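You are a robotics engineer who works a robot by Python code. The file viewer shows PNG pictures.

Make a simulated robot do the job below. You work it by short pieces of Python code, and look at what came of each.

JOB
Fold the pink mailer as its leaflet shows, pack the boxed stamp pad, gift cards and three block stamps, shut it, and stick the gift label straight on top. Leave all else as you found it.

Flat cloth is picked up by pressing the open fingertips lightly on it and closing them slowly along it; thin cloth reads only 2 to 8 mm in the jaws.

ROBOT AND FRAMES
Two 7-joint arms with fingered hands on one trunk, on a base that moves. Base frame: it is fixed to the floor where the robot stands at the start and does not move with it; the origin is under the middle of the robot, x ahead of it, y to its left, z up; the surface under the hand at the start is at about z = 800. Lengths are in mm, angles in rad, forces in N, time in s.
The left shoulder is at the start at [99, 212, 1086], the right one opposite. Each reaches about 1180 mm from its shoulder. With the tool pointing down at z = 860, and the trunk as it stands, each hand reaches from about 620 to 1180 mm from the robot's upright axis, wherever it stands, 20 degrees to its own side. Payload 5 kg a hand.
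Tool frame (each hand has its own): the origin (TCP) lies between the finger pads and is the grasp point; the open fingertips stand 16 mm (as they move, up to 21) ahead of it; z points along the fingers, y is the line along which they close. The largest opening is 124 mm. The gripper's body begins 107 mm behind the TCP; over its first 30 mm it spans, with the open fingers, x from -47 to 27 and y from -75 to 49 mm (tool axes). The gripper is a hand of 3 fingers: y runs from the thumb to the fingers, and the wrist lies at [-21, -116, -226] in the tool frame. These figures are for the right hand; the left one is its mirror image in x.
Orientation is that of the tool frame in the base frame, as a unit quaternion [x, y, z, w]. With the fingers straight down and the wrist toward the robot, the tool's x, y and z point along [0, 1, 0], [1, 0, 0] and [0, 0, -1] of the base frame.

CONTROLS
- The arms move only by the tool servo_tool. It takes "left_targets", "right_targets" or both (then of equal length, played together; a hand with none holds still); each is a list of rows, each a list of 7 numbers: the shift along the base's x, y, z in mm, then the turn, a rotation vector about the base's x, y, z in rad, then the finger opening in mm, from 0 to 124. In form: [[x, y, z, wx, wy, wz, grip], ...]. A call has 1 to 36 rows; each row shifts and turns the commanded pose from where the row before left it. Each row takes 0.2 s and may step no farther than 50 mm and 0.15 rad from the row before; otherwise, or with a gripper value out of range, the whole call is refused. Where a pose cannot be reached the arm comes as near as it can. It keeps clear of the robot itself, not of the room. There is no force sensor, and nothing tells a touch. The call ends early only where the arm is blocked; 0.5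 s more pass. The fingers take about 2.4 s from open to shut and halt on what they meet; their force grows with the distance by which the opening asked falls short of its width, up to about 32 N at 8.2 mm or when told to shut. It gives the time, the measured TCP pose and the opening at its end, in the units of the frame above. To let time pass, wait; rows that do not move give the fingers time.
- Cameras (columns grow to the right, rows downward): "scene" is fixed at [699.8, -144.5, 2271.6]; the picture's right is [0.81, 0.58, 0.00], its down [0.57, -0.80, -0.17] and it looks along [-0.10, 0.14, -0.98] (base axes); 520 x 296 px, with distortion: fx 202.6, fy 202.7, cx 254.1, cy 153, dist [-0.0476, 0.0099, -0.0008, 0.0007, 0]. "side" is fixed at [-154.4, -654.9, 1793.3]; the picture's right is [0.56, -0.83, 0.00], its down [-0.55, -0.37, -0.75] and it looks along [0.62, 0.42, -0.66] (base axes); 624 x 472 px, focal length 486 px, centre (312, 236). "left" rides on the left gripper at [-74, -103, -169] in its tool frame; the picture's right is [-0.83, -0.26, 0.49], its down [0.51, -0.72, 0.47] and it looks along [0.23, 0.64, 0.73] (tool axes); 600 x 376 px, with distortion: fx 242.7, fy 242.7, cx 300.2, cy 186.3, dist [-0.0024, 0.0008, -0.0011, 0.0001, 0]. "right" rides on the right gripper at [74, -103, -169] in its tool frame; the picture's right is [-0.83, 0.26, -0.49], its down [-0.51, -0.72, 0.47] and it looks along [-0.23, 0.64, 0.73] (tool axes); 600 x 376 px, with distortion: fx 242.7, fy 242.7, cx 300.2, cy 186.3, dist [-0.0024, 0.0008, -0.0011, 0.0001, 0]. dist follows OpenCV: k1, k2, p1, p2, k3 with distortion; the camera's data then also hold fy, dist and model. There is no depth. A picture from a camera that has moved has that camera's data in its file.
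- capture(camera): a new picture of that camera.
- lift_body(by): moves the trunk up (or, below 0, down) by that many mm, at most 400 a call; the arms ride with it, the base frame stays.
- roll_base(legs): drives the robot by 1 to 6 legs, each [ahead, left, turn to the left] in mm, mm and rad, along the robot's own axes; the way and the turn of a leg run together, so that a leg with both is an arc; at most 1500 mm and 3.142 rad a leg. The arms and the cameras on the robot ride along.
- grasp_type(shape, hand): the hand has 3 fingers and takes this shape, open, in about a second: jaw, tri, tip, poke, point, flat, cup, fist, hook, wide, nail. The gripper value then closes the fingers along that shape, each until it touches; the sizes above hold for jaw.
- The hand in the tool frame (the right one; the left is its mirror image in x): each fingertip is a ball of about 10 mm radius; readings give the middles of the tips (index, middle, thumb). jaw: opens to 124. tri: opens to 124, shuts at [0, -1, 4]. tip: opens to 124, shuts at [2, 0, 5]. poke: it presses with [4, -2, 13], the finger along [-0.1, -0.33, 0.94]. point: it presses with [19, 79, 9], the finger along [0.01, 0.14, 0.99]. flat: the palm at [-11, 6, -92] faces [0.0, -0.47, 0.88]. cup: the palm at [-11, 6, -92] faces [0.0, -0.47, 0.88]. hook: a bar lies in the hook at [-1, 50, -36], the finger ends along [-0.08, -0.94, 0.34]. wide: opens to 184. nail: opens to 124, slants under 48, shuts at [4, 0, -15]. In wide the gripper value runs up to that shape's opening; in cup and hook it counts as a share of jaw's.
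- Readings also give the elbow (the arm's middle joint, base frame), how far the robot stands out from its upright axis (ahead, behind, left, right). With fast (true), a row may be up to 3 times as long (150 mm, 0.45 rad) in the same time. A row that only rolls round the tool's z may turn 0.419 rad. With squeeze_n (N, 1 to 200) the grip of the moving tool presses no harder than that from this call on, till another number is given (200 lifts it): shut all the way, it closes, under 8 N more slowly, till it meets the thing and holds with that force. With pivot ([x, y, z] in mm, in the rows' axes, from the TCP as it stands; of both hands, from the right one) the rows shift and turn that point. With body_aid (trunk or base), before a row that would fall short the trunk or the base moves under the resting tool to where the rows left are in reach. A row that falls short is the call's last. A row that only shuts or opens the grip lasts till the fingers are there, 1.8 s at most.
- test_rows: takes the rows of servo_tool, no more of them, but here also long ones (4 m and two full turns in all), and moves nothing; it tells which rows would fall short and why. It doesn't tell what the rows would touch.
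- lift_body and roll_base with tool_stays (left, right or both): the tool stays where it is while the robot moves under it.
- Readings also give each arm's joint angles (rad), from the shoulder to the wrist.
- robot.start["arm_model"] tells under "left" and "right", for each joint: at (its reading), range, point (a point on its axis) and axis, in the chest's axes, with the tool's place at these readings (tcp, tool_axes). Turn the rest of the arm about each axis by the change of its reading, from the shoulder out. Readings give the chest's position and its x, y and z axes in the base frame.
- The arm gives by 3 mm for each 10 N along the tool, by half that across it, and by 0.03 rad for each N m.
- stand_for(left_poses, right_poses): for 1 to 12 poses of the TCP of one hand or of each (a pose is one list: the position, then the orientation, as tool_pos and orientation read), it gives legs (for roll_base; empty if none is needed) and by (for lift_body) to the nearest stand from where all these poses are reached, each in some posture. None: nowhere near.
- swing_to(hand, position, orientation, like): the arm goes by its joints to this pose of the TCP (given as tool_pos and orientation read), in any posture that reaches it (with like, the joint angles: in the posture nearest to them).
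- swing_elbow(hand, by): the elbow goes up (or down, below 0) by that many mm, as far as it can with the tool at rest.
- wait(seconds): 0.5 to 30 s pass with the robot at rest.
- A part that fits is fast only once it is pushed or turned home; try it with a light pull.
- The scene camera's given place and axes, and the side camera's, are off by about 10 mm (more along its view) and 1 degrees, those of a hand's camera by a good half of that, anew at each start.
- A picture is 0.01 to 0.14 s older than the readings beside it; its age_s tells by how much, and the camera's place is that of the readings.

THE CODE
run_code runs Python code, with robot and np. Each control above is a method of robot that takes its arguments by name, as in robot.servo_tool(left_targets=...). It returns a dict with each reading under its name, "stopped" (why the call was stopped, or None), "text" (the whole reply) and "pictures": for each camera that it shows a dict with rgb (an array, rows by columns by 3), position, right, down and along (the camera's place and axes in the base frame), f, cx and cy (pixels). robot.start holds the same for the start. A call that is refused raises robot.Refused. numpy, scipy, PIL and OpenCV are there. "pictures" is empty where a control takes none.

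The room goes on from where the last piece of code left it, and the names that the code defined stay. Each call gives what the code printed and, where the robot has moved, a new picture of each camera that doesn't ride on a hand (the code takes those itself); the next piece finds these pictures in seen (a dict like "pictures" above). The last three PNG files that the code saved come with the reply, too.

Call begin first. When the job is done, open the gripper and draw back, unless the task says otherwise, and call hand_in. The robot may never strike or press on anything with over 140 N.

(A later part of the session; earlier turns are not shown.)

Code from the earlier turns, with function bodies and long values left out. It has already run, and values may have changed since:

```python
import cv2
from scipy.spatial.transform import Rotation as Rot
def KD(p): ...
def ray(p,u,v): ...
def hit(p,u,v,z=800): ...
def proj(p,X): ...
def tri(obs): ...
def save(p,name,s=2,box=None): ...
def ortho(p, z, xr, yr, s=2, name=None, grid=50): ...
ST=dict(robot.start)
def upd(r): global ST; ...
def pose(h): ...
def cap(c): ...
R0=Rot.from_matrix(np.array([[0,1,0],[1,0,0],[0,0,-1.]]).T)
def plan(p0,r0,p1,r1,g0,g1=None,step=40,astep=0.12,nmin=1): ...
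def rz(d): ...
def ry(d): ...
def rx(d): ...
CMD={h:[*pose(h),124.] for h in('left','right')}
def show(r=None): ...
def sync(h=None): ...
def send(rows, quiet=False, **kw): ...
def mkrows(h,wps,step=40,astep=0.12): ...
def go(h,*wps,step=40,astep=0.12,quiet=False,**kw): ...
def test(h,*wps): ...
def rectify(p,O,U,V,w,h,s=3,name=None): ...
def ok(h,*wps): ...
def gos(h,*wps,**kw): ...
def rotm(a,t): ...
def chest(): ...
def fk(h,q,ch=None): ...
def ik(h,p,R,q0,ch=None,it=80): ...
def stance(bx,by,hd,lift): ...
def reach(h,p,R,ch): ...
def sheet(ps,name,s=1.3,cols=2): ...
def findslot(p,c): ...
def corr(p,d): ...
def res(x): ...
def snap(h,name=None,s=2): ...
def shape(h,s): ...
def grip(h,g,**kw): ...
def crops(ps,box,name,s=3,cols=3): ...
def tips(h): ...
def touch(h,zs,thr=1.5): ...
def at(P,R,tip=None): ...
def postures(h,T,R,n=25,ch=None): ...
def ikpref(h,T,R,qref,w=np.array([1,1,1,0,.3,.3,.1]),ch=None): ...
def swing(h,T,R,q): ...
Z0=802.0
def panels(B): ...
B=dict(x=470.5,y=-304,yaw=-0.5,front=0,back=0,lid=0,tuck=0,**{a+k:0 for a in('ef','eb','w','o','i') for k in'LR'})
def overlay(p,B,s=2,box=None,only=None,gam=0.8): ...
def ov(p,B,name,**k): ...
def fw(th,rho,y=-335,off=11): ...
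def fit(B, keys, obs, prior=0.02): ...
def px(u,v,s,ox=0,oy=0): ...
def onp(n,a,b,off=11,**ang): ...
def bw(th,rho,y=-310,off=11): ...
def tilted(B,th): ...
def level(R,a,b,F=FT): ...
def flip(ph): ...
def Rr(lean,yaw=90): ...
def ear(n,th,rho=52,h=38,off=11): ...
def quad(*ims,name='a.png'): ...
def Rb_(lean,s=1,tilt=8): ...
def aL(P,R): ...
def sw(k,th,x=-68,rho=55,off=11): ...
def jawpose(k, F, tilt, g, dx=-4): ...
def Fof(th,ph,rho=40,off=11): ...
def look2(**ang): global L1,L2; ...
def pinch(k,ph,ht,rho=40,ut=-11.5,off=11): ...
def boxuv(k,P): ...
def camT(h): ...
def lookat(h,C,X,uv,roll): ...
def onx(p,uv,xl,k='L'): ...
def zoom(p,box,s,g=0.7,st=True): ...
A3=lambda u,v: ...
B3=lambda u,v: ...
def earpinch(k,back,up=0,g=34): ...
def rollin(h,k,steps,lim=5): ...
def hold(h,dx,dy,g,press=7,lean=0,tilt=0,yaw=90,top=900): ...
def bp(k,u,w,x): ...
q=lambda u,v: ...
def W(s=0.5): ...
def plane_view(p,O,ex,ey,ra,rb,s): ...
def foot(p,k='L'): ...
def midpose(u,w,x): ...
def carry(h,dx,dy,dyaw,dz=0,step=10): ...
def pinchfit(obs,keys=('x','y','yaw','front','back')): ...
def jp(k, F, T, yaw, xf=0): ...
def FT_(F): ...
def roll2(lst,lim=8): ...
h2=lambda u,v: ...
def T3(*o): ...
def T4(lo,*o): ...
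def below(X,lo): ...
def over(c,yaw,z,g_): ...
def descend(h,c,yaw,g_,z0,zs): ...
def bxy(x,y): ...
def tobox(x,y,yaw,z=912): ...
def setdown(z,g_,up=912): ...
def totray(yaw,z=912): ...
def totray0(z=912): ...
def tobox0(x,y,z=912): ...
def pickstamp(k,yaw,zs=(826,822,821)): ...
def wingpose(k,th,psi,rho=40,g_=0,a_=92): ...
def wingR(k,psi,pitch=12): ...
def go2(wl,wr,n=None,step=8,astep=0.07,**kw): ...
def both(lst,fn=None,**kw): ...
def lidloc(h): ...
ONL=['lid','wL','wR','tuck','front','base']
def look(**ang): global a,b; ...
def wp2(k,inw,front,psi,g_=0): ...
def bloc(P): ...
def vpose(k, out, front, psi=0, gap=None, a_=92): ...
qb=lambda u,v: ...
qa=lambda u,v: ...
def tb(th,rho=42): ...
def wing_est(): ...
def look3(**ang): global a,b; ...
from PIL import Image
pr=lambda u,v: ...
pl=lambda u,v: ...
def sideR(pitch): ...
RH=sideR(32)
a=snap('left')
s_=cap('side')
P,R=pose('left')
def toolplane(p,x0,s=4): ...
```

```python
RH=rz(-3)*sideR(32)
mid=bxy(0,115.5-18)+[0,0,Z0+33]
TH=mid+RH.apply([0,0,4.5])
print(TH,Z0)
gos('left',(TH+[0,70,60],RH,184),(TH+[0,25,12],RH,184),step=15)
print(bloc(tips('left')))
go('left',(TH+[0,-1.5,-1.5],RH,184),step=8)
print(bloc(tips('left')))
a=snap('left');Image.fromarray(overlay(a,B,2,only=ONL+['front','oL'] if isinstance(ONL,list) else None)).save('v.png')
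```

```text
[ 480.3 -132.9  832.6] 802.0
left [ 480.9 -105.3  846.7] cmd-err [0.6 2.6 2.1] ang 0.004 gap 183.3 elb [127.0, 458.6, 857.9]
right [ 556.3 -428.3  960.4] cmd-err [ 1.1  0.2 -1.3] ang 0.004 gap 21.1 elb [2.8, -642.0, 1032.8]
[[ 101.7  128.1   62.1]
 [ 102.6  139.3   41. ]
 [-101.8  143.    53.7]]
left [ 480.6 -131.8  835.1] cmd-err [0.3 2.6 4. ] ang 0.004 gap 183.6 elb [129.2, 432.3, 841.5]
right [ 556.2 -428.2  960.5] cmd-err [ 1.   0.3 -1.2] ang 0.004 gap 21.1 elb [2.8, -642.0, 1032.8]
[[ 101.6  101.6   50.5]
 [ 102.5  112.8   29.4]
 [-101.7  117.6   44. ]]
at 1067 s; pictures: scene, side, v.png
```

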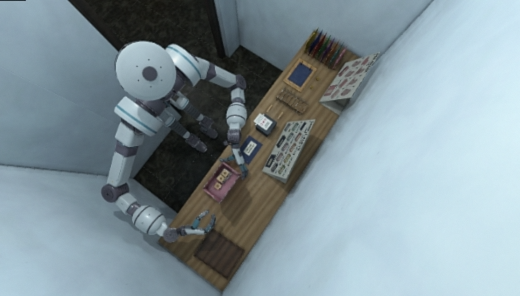

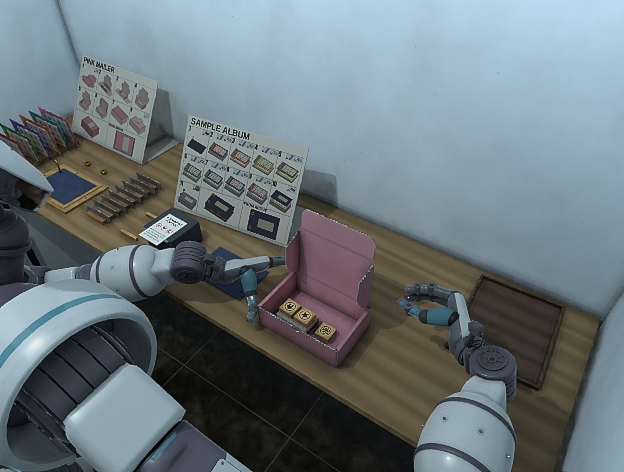

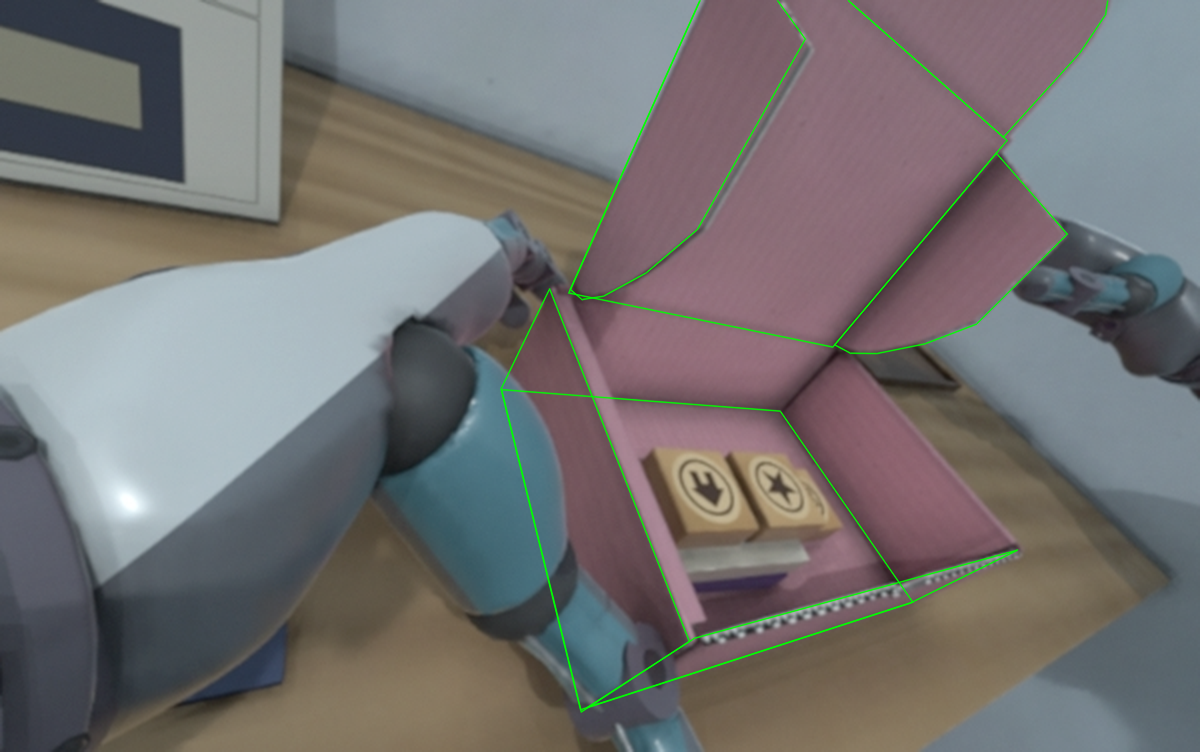

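```python
go('left',(TH+[0,-5,-7],RH,184),step=8,quiet=True)
go('left',(TH+[0,-5,-7],RH,156),quiet=True)
grip('left',146,squeeze_n=8)
print(bloc(tips('left')));show()
def tuckpose(phi,th,rho=45,g=0,y=-15,down=0,lid=None):
    # pinch point on the tuck at fold angle phi; hand pitched th (0 = R0)
    ang={'tuck':phi}
    if lid is not None: ang['lid']=lid
    Pp=onp('tuck',rho,y,0,**ang)+[0,0,-down]
    R=rz(B['yaw'])*ry(-th)*R0
    return (Pp-R.apply([0,0,4.5]),R,g)
print((ry(-80)*R0).apply([0,0,1]))
w0=tuckpose(3,0,g=40)
wp=[(CMD['right'][0]+[-30,-10,110],CMD['right'][1],40),(w0[0]+[-10,-80,70],w0[1],40),(w0[0]+[0,0,60],w0[1],40),w0]+[tuckpose(p,t) for p,t in((20,25),(40,50),(60,70),(80,80),(95,80))]
print(w0[0],ok('right',*wp));print(ST['right_joint angles'])
a=snap('left');Image.fromarray(overlay(a,B,2,only=ONL+['front','oL'])).save('v.png')
```

```text
gap 157.5 [[-9.4, 86.5, -6.9], [15.9, 86.1, -4.6], [0.0, -89.4, -7.6]]
[[ 87.4  87.3  40.3]
 [ 87.6  98.7  17.6]
 [-88.  101.8  32.7]]
left [ 481.4 -135.8  830.7] cmd-err [1.1 2.1 5.1] ang 0.002 gap 157.5 elb [127.1, 430.4, 839.9]
right [ 556.1 -428.   960.6] cmd-err [ 0.9  0.5 -1.1] ang 0.004 gap 21.1 elb [2.8, -642.0, 1032.8]
[ 1.   0.  -0.2]
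[ 572.  -242.3 1062. ] True
[0.529, 1.14, -0.096, 1.587, 2.435, -0.883, 0.112]
at 1071 s; pictures: scene, side, v.png
```

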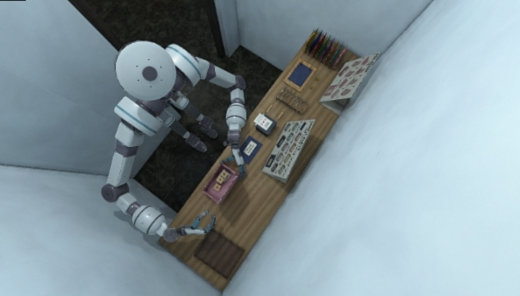

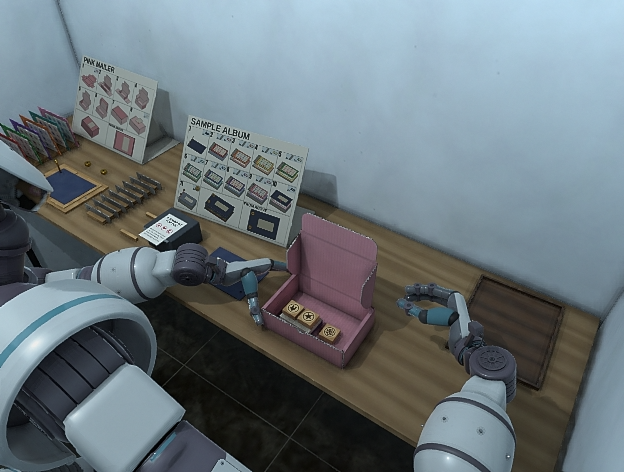

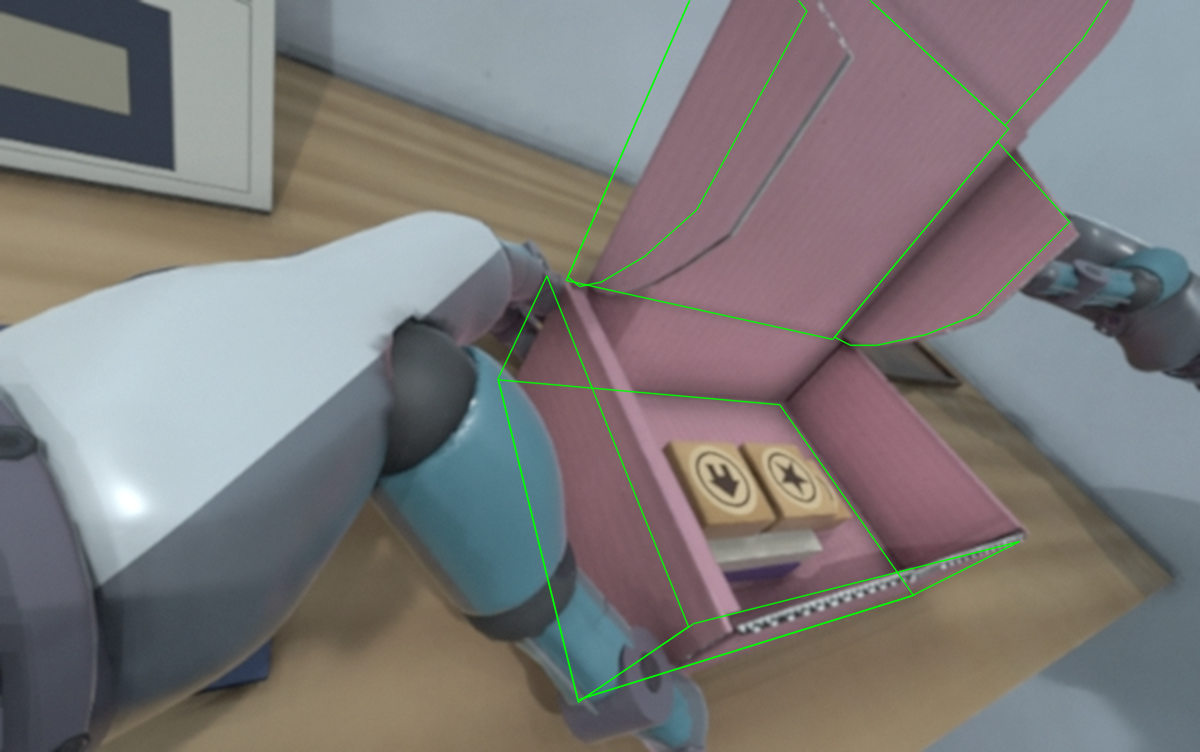

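```python
W(1.0);print(ST['left_finger_gap'],bloc(tips('left')))
a=snap('left');b=snap('right');s_=cap('side')
im1=overlay(a,None,2.5,box=(200,0,600,376));im2=overlay(b,None,2.5,box=(0,0,400,376))
Image.fromarray(np.hstack([im1,im2])).save('v.png')
Image.fromarray(zoom(s_,(200,220,400,380),5)).save('w.png')
```

```text
151.8 [[ 86.1  86.2  39.4]
 [ 84.   97.9  17.7]
 [-85.4 100.1  32. ]]
at 1072 s; pictures: scene, side, v.png, w.png
```

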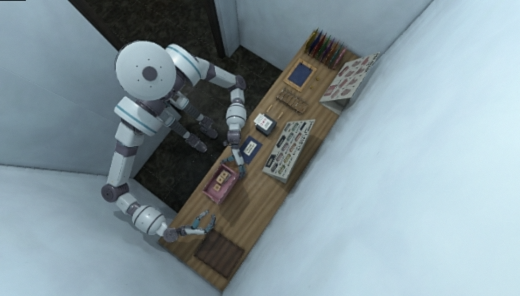

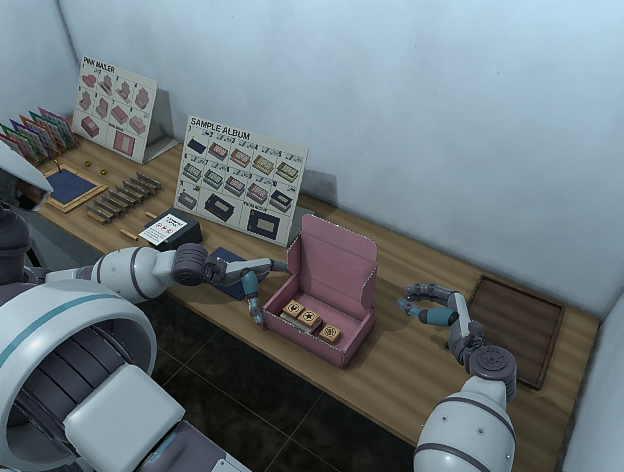

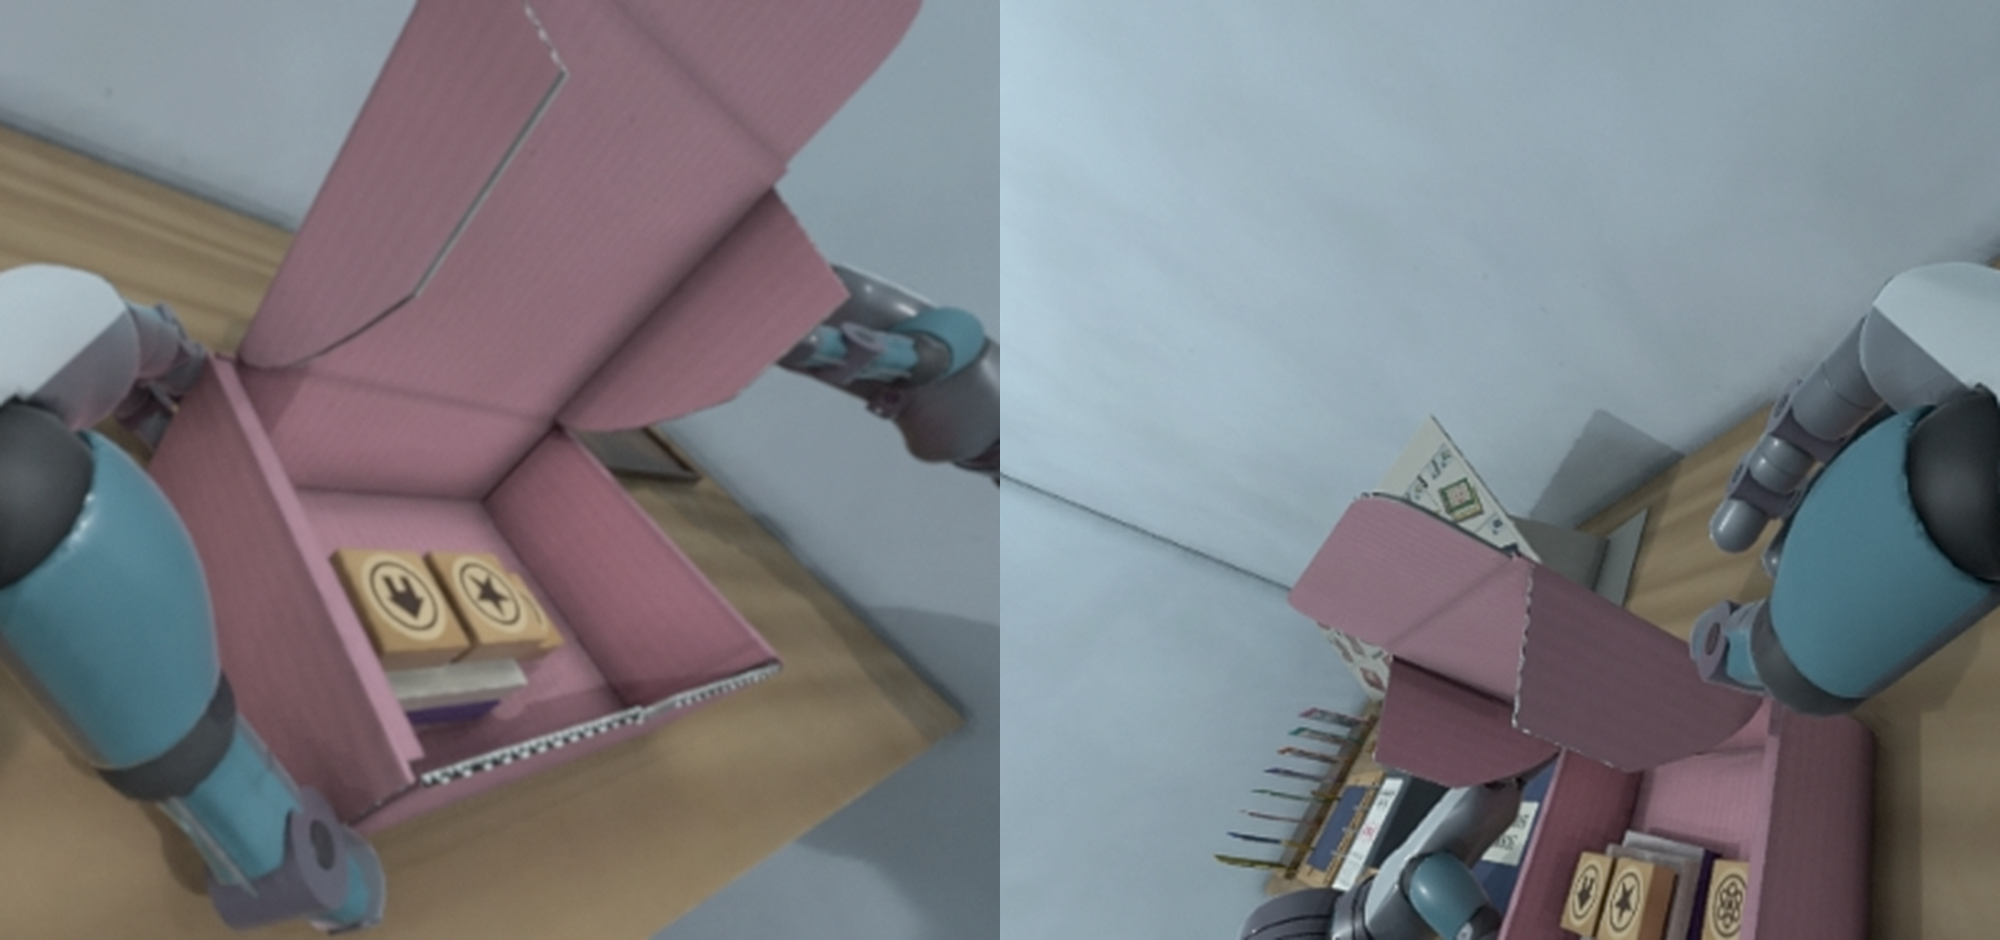

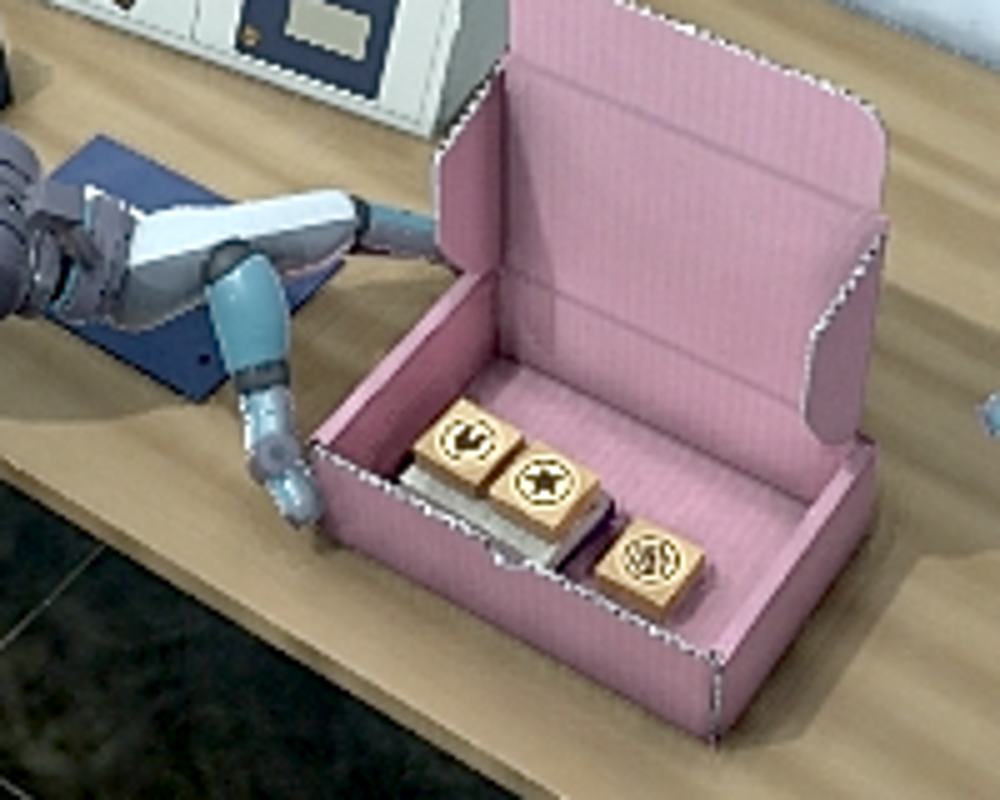

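```python
pl=lambda u,v:px(u,v,2.5,200,0);pr=lambda u,v:px(u-1000,v,2.5,0,0)
obs=[(a,'wL',(117,58),pl(565,74)),(a,'wR',(117,-58),pl(849,294)),(a,'front',(-67.5,-113),pl(781,663)),(a,'front',(-67.5,113),pl(415,783)),(a,'wL',(62,58),pl(415,294)),
(b,'wR',(117,-58),pr(1514,726)),(b,'wL',(117,58),pr(1375,758)),(b,'wR',(137,0),pr(1532,566)),(b,'base',(74.3,-115.5),pr(1872,735)),(a,'lid',(144,-105),pl(788,170)),(a,'lid',(0,105),pl(240,358)),
(b,'tuck',((62,-80),(62,80)),pr(1322,548))]
fit(B,['x','y','yaw','wL','wR','lid','tuck'],obs)
print(bloc(tips('left')))
ON2=ONL+['front','oL','oR']
Image.fromarray(np.hstack([overlay(a,B,2.5,box=(200,0,600,376),only=ON2),overlay(b,B,2.5,box=(0,0,400,376),only=ON2)])).save('v.png')
```

```text
{'x': 479.1, 'y': -239.1, 'yaw': 0.7, 'wL': 92.8, 'wR': 92.5, 'lid': -1.2, 'tuck': 2.3} res [ 0.1 -0.9 -0.4  0.2  0.3  1.7  1.6 -1.8 -0.   1.6  0.4  1.2  0.9  0.1  1.5  1.3 -0.4  0.6 -2.7  0.9 -2.4  0.5  1.1]
[[ 88.6  97.   39.4]
 [ 86.8 108.6  17.7]
 [-82.6 114.2  32. ]]
at 1072 s; pictures: v.png
```

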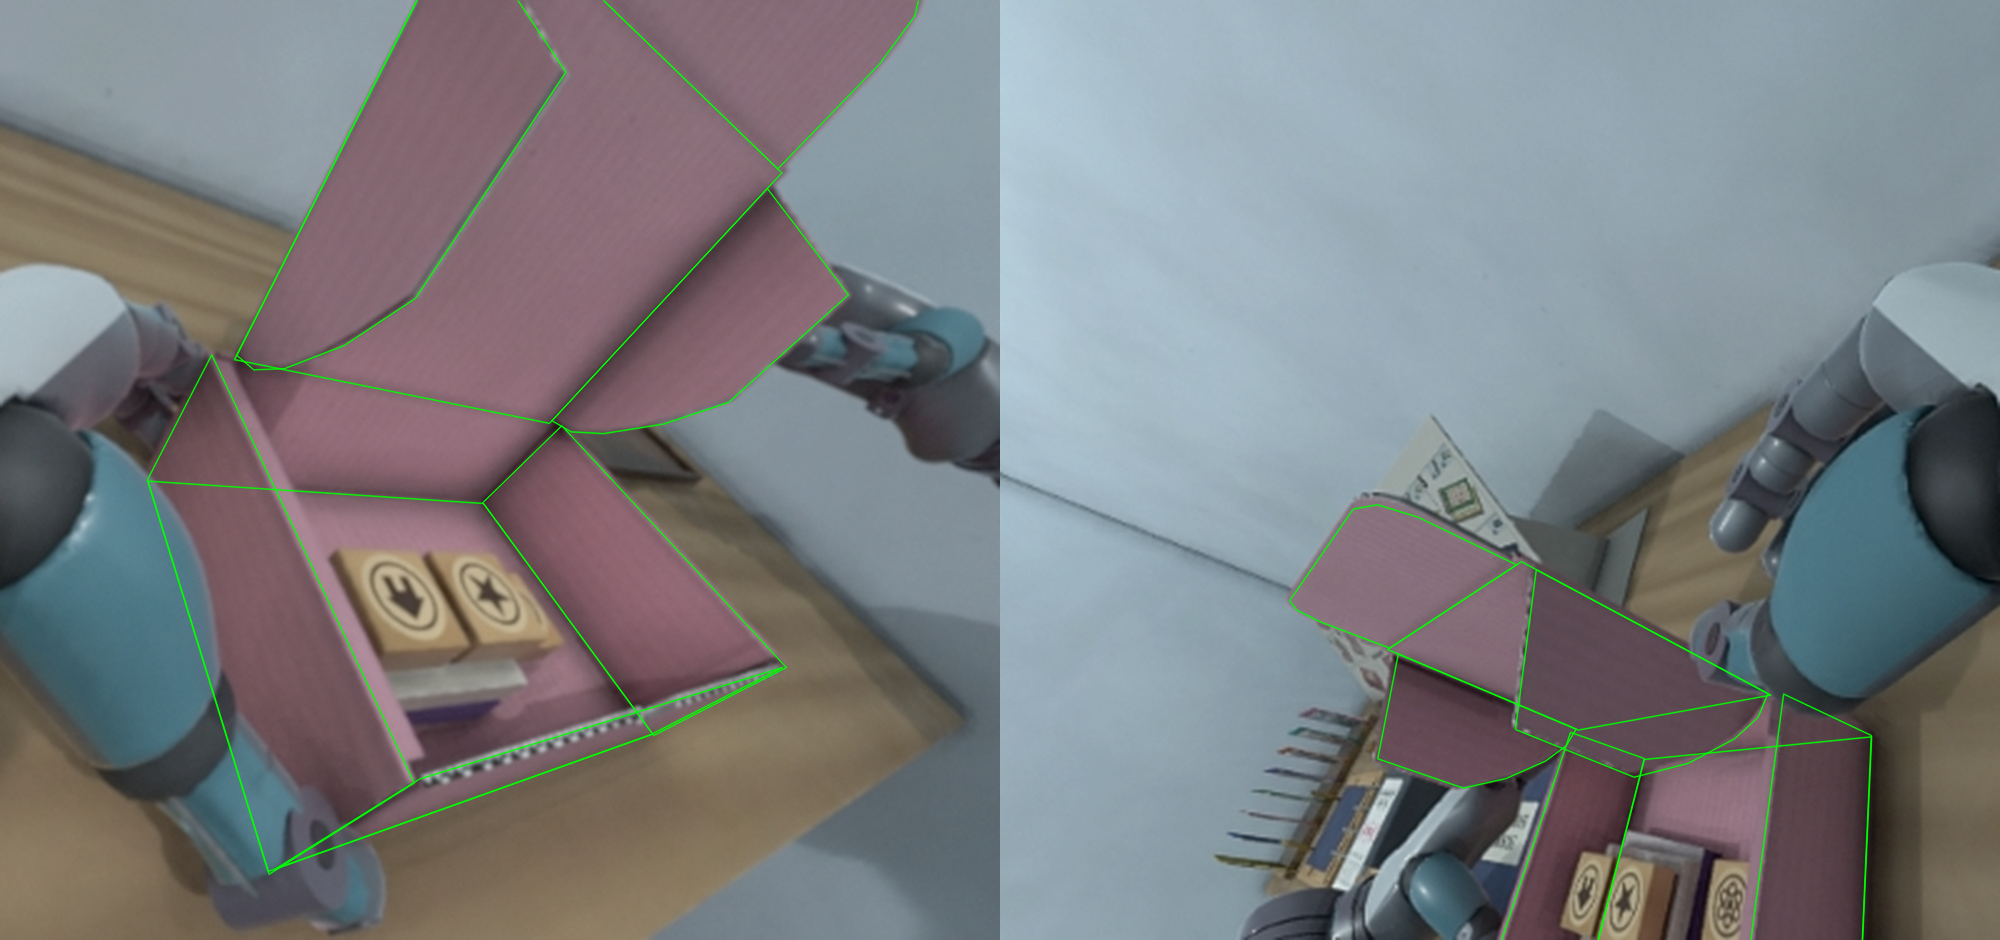

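```python
def tuckpose(phi,th,rho=45,g=0,y=0,down=0,lid=None):
    ang={'tuck':phi}
    if lid is not None: ang['lid']=lid
    Pp=onp('tuck',rho,y,0,**ang)+[0,0,-down]
    R=rz(B['yaw'])*ry(-th)*R0
    return (Pp-R.apply([0,0,4.5]),R,g)
w0=tuckpose(2,0,g=40)
wp=[(CMD['right'][0]+[-30,-10,130],CMD['right'][1],40),(w0[0]+[-10,-80,70],w0[1],40),(w0[0]+[0,0,45],w0[1],40)]
gos('right',*wp,step=30,squeeze_n=200)
print(ST['right_joint angles'],ST['stands out'],ST['left_finger_gap'])
b=snap('right');Image.fromarray(overlay(b,B,2,only=ON2)).save('v.png')
print(ok('right',w0,*[tuckpose(p,t) for p,t in((20,25),(40,50),(60,70),(80,80),(95,80))]))
```

```text
left [ 481.3 -136.1  830.7] cmd-err [1.  1.8 5.1] ang 0.002 gap 151.0 elb [125.2, 431.1, 838.1]
right [ 561.2 -239.1 1107.5] cmd-err [-0.9 -1.1 -0.1] ang 0.003 gap 40.0 elb [156.6, -542.6, 1516.8]
[-0.033, 2.342, 0.497, 2.15, 1.374, -0.768, 1.269] [755.0, 262.0, 519.0, 638.0] 151.0
True
at 1077 s; pictures: scene, side, v.png
```

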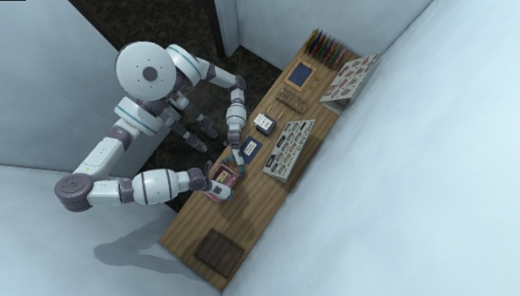

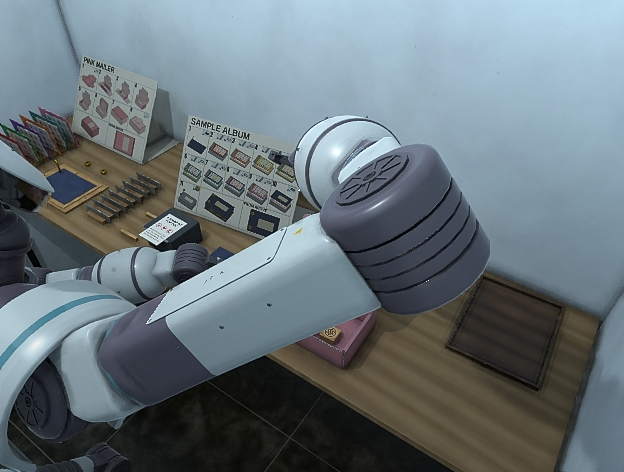

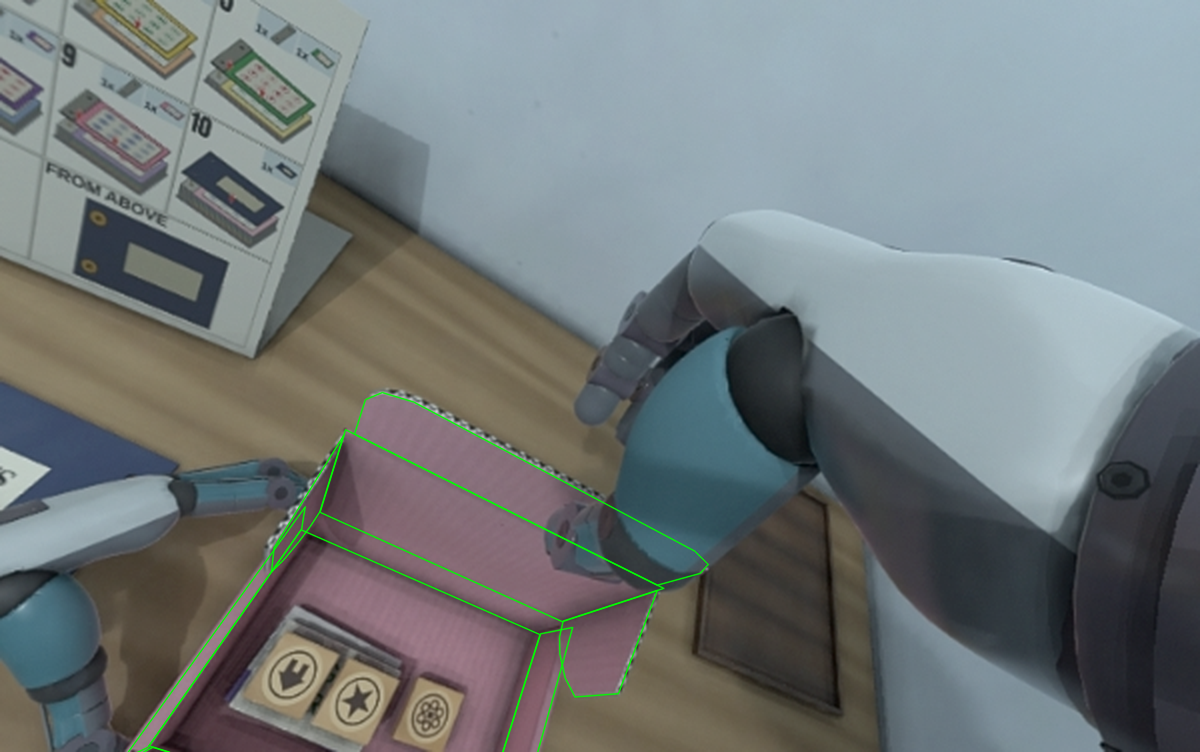

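```python
go('right',w0,step=15,quiet=True)
grip('right',0,squeeze_n=200)
W(0.5);print(ST['right_finger_gap'])
go('right',*[tuckpose(p,t,down=d) for p,t,d in((4,12,1),(12,26,2),(25,40,2.5),(38,52,3))],step=6,astep=0.08)
def two(only=None):
    global a,b
    a=snap('left');b=snap('right')
    Image.fromarray(np.hstack([overlay(a,B,2.5,box=(200,0,600,376),only=only or ON2),overlay(b,B,2.5,box=(0,0,400,376),only=only or ON2)])).save('v.png')
B['tuck']=38;two()
```

```text
gap 0.1 [[5.3, 4.8, 4.9], [-15.4, 7.6, 3.4], [-0.6, -12.3, 2.6]]
0.1
left [ 481.3 -136.4  830.7] cmd-err [1.  1.5 5.1] ang 0.005 gap 150.7 elb [126.1, 425.3, 838.9]
right [ 530.6 -238.1 1052.3] cmd-err [-1.4  0.3  2.7] ang 0.005 gap 0.1 elb [174.6, -631.8, 1320.6]
at 1083 s; pictures: scene, side, v.png
```

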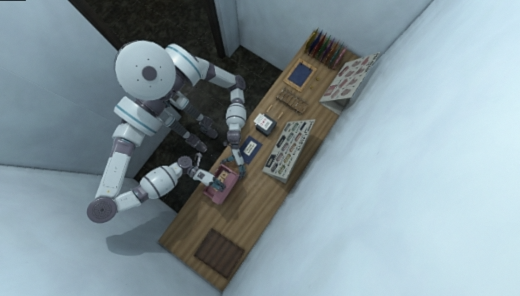

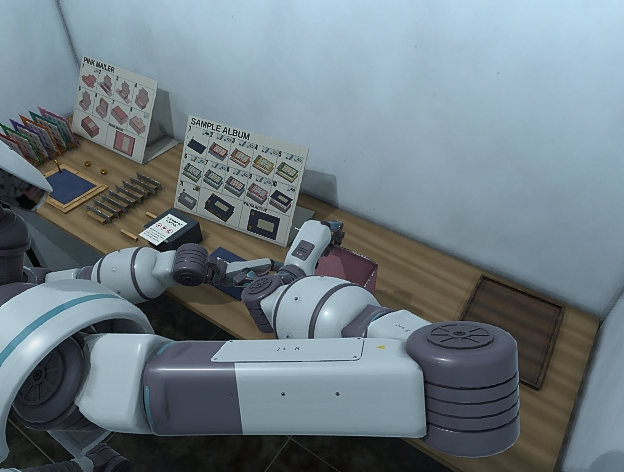

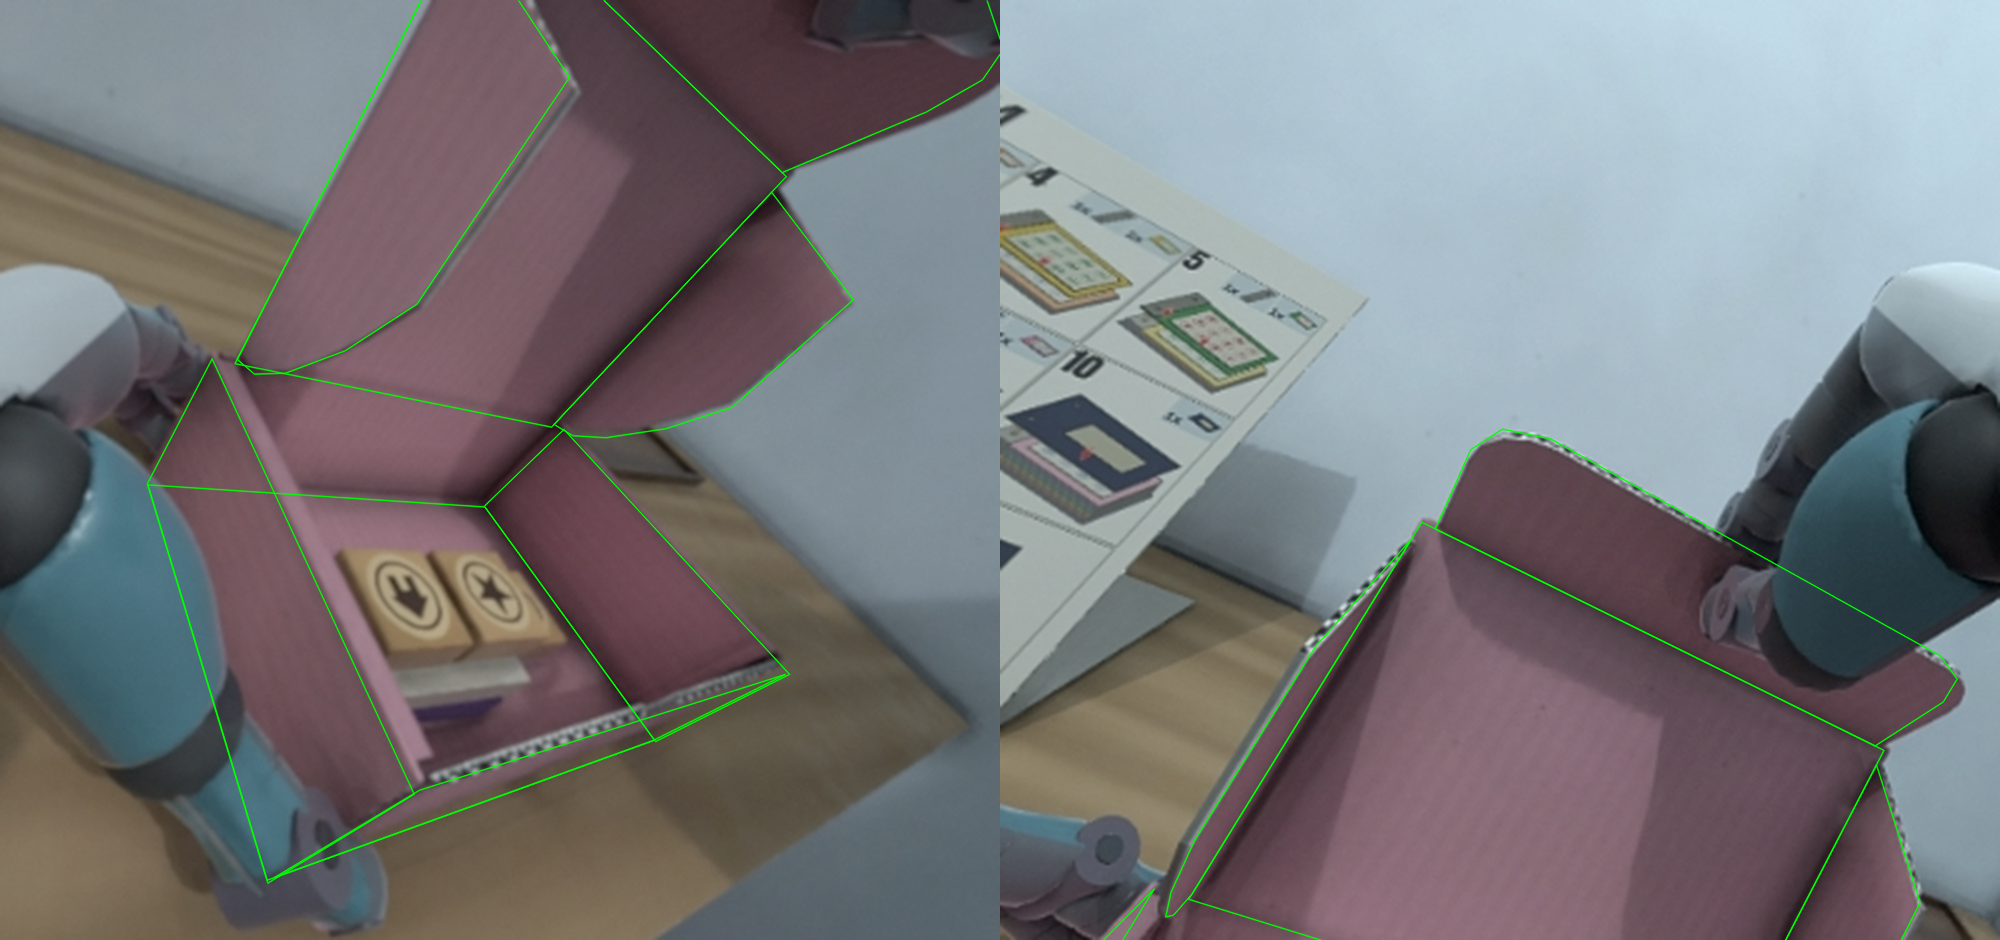

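```python
go('right',*[tuckpose(p,t,down=d) for p,t,d in((50,62,3),(62,72,3),(76,80,3),(90,84,2))],step=6,astep=0.08)
print(ST['right_joint angles'],ST['stands out'])
B['tuck']=90;two()
```

```text
left [ 481.1 -134.9  829.2] cmd-err [0.8 3.  3.6] ang 0.007 gap 150.6 elb [128.1, 429.9, 838.7]
right [ 511.2 -237.6 1017.5] cmd-err [-1.   1.1  3.9] ang 0.011 gap 0.1 elb [258.6, -582.7, 1225.3]
[-0.993, 2.217, 0.538, 2.286, -1.138, -1.932, 2.204] [705.0, 262.0, 520.0, 677.0]
at 1086 s; pictures: scene, side, v.png
```

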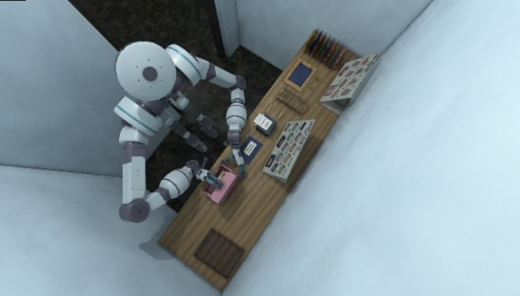

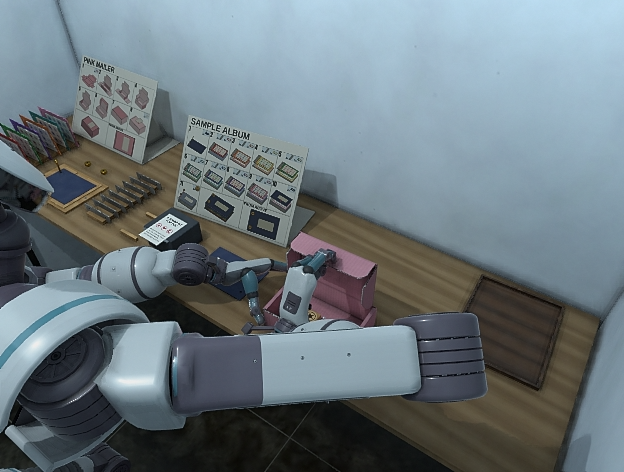

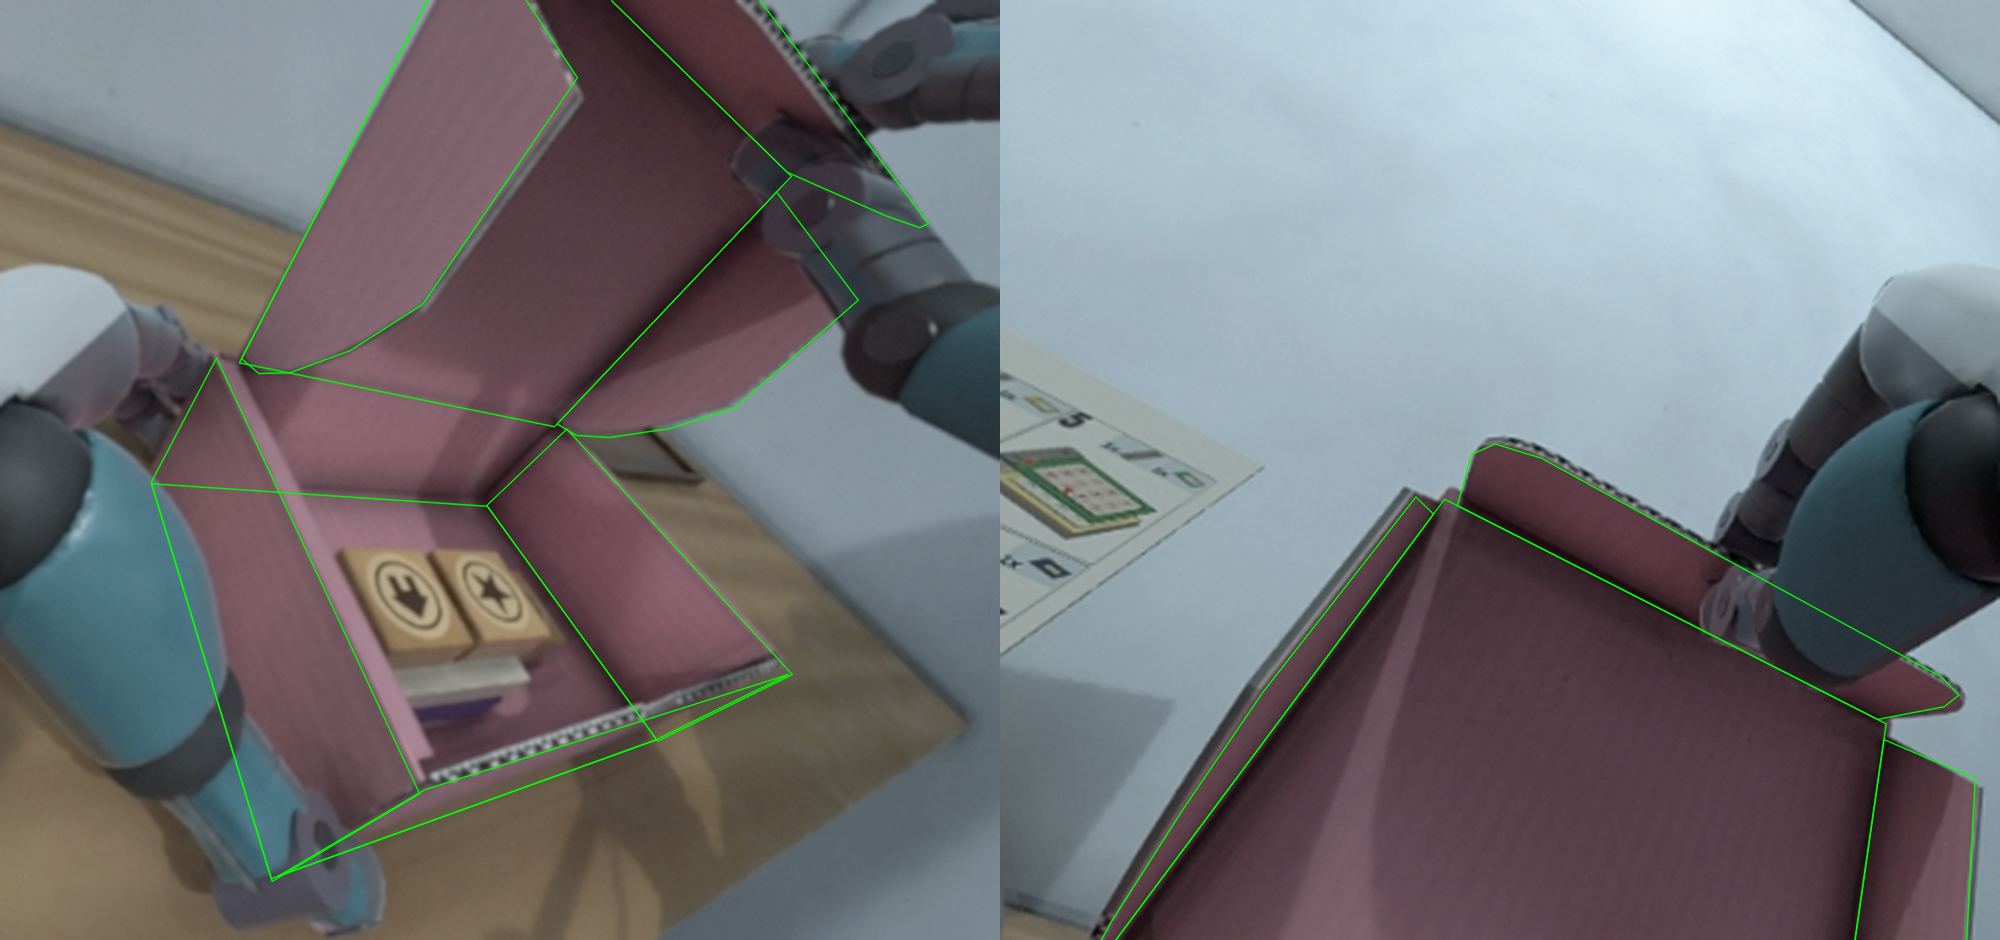

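```python
go('right',tuckpose(100,86,down=3),step=4,astep=0.08)
B['tuck']=100;two();Image.open('v.png').save('w.png')
go('right',*[tuckpose(p,t,down=d) for p,t,d in((88,82,2),(75,72,1),(62,60,0))],step=6,astep=0.08,quiet=True)
grip('right',36)
w=tuckpose(62,60,g=36);
go('right',(w[0]-w[1].apply([0,0,45]),w[1],36),step=15)
print(ST['right_joint angles'])
B['tuck']=60;two()
```

```text
left [ 481.1 -134.9  829.2] cmd-err [0.8 3.  3.6] ang 0.003 gap 150.6 elb [128.1, 429.9, 838.7]
right [ 510.9 -238.1 1008.4] cmd-err [-1.6  0.6  3.8] ang 0.017 gap 0.1 elb [269.7, -579.3, 1216.1]
gap 37.6 [[8.1, 27.9, 5.2], [-15.3, 27.5, 5.2], [0.1, -29.3, 3.3]]
left [ 481.6 -135.2  828.8] cmd-err [1.3 2.7 3.2] ang 0.004 gap 149.1 elb [125.8, 429.8, 841.8]
right [ 512.1 -239.4 1042.1] cmd-err [ 32.1  -0.3 -18.7] ang 0.002 gap 37.6 elb [186.7, -628.0, 1297.4]
[-0.695, 2.051, 0.524, 2.508, -0.656, -1.527, 2.122]
at 1092 s; pictures: scene, side, w.png, v.png
```

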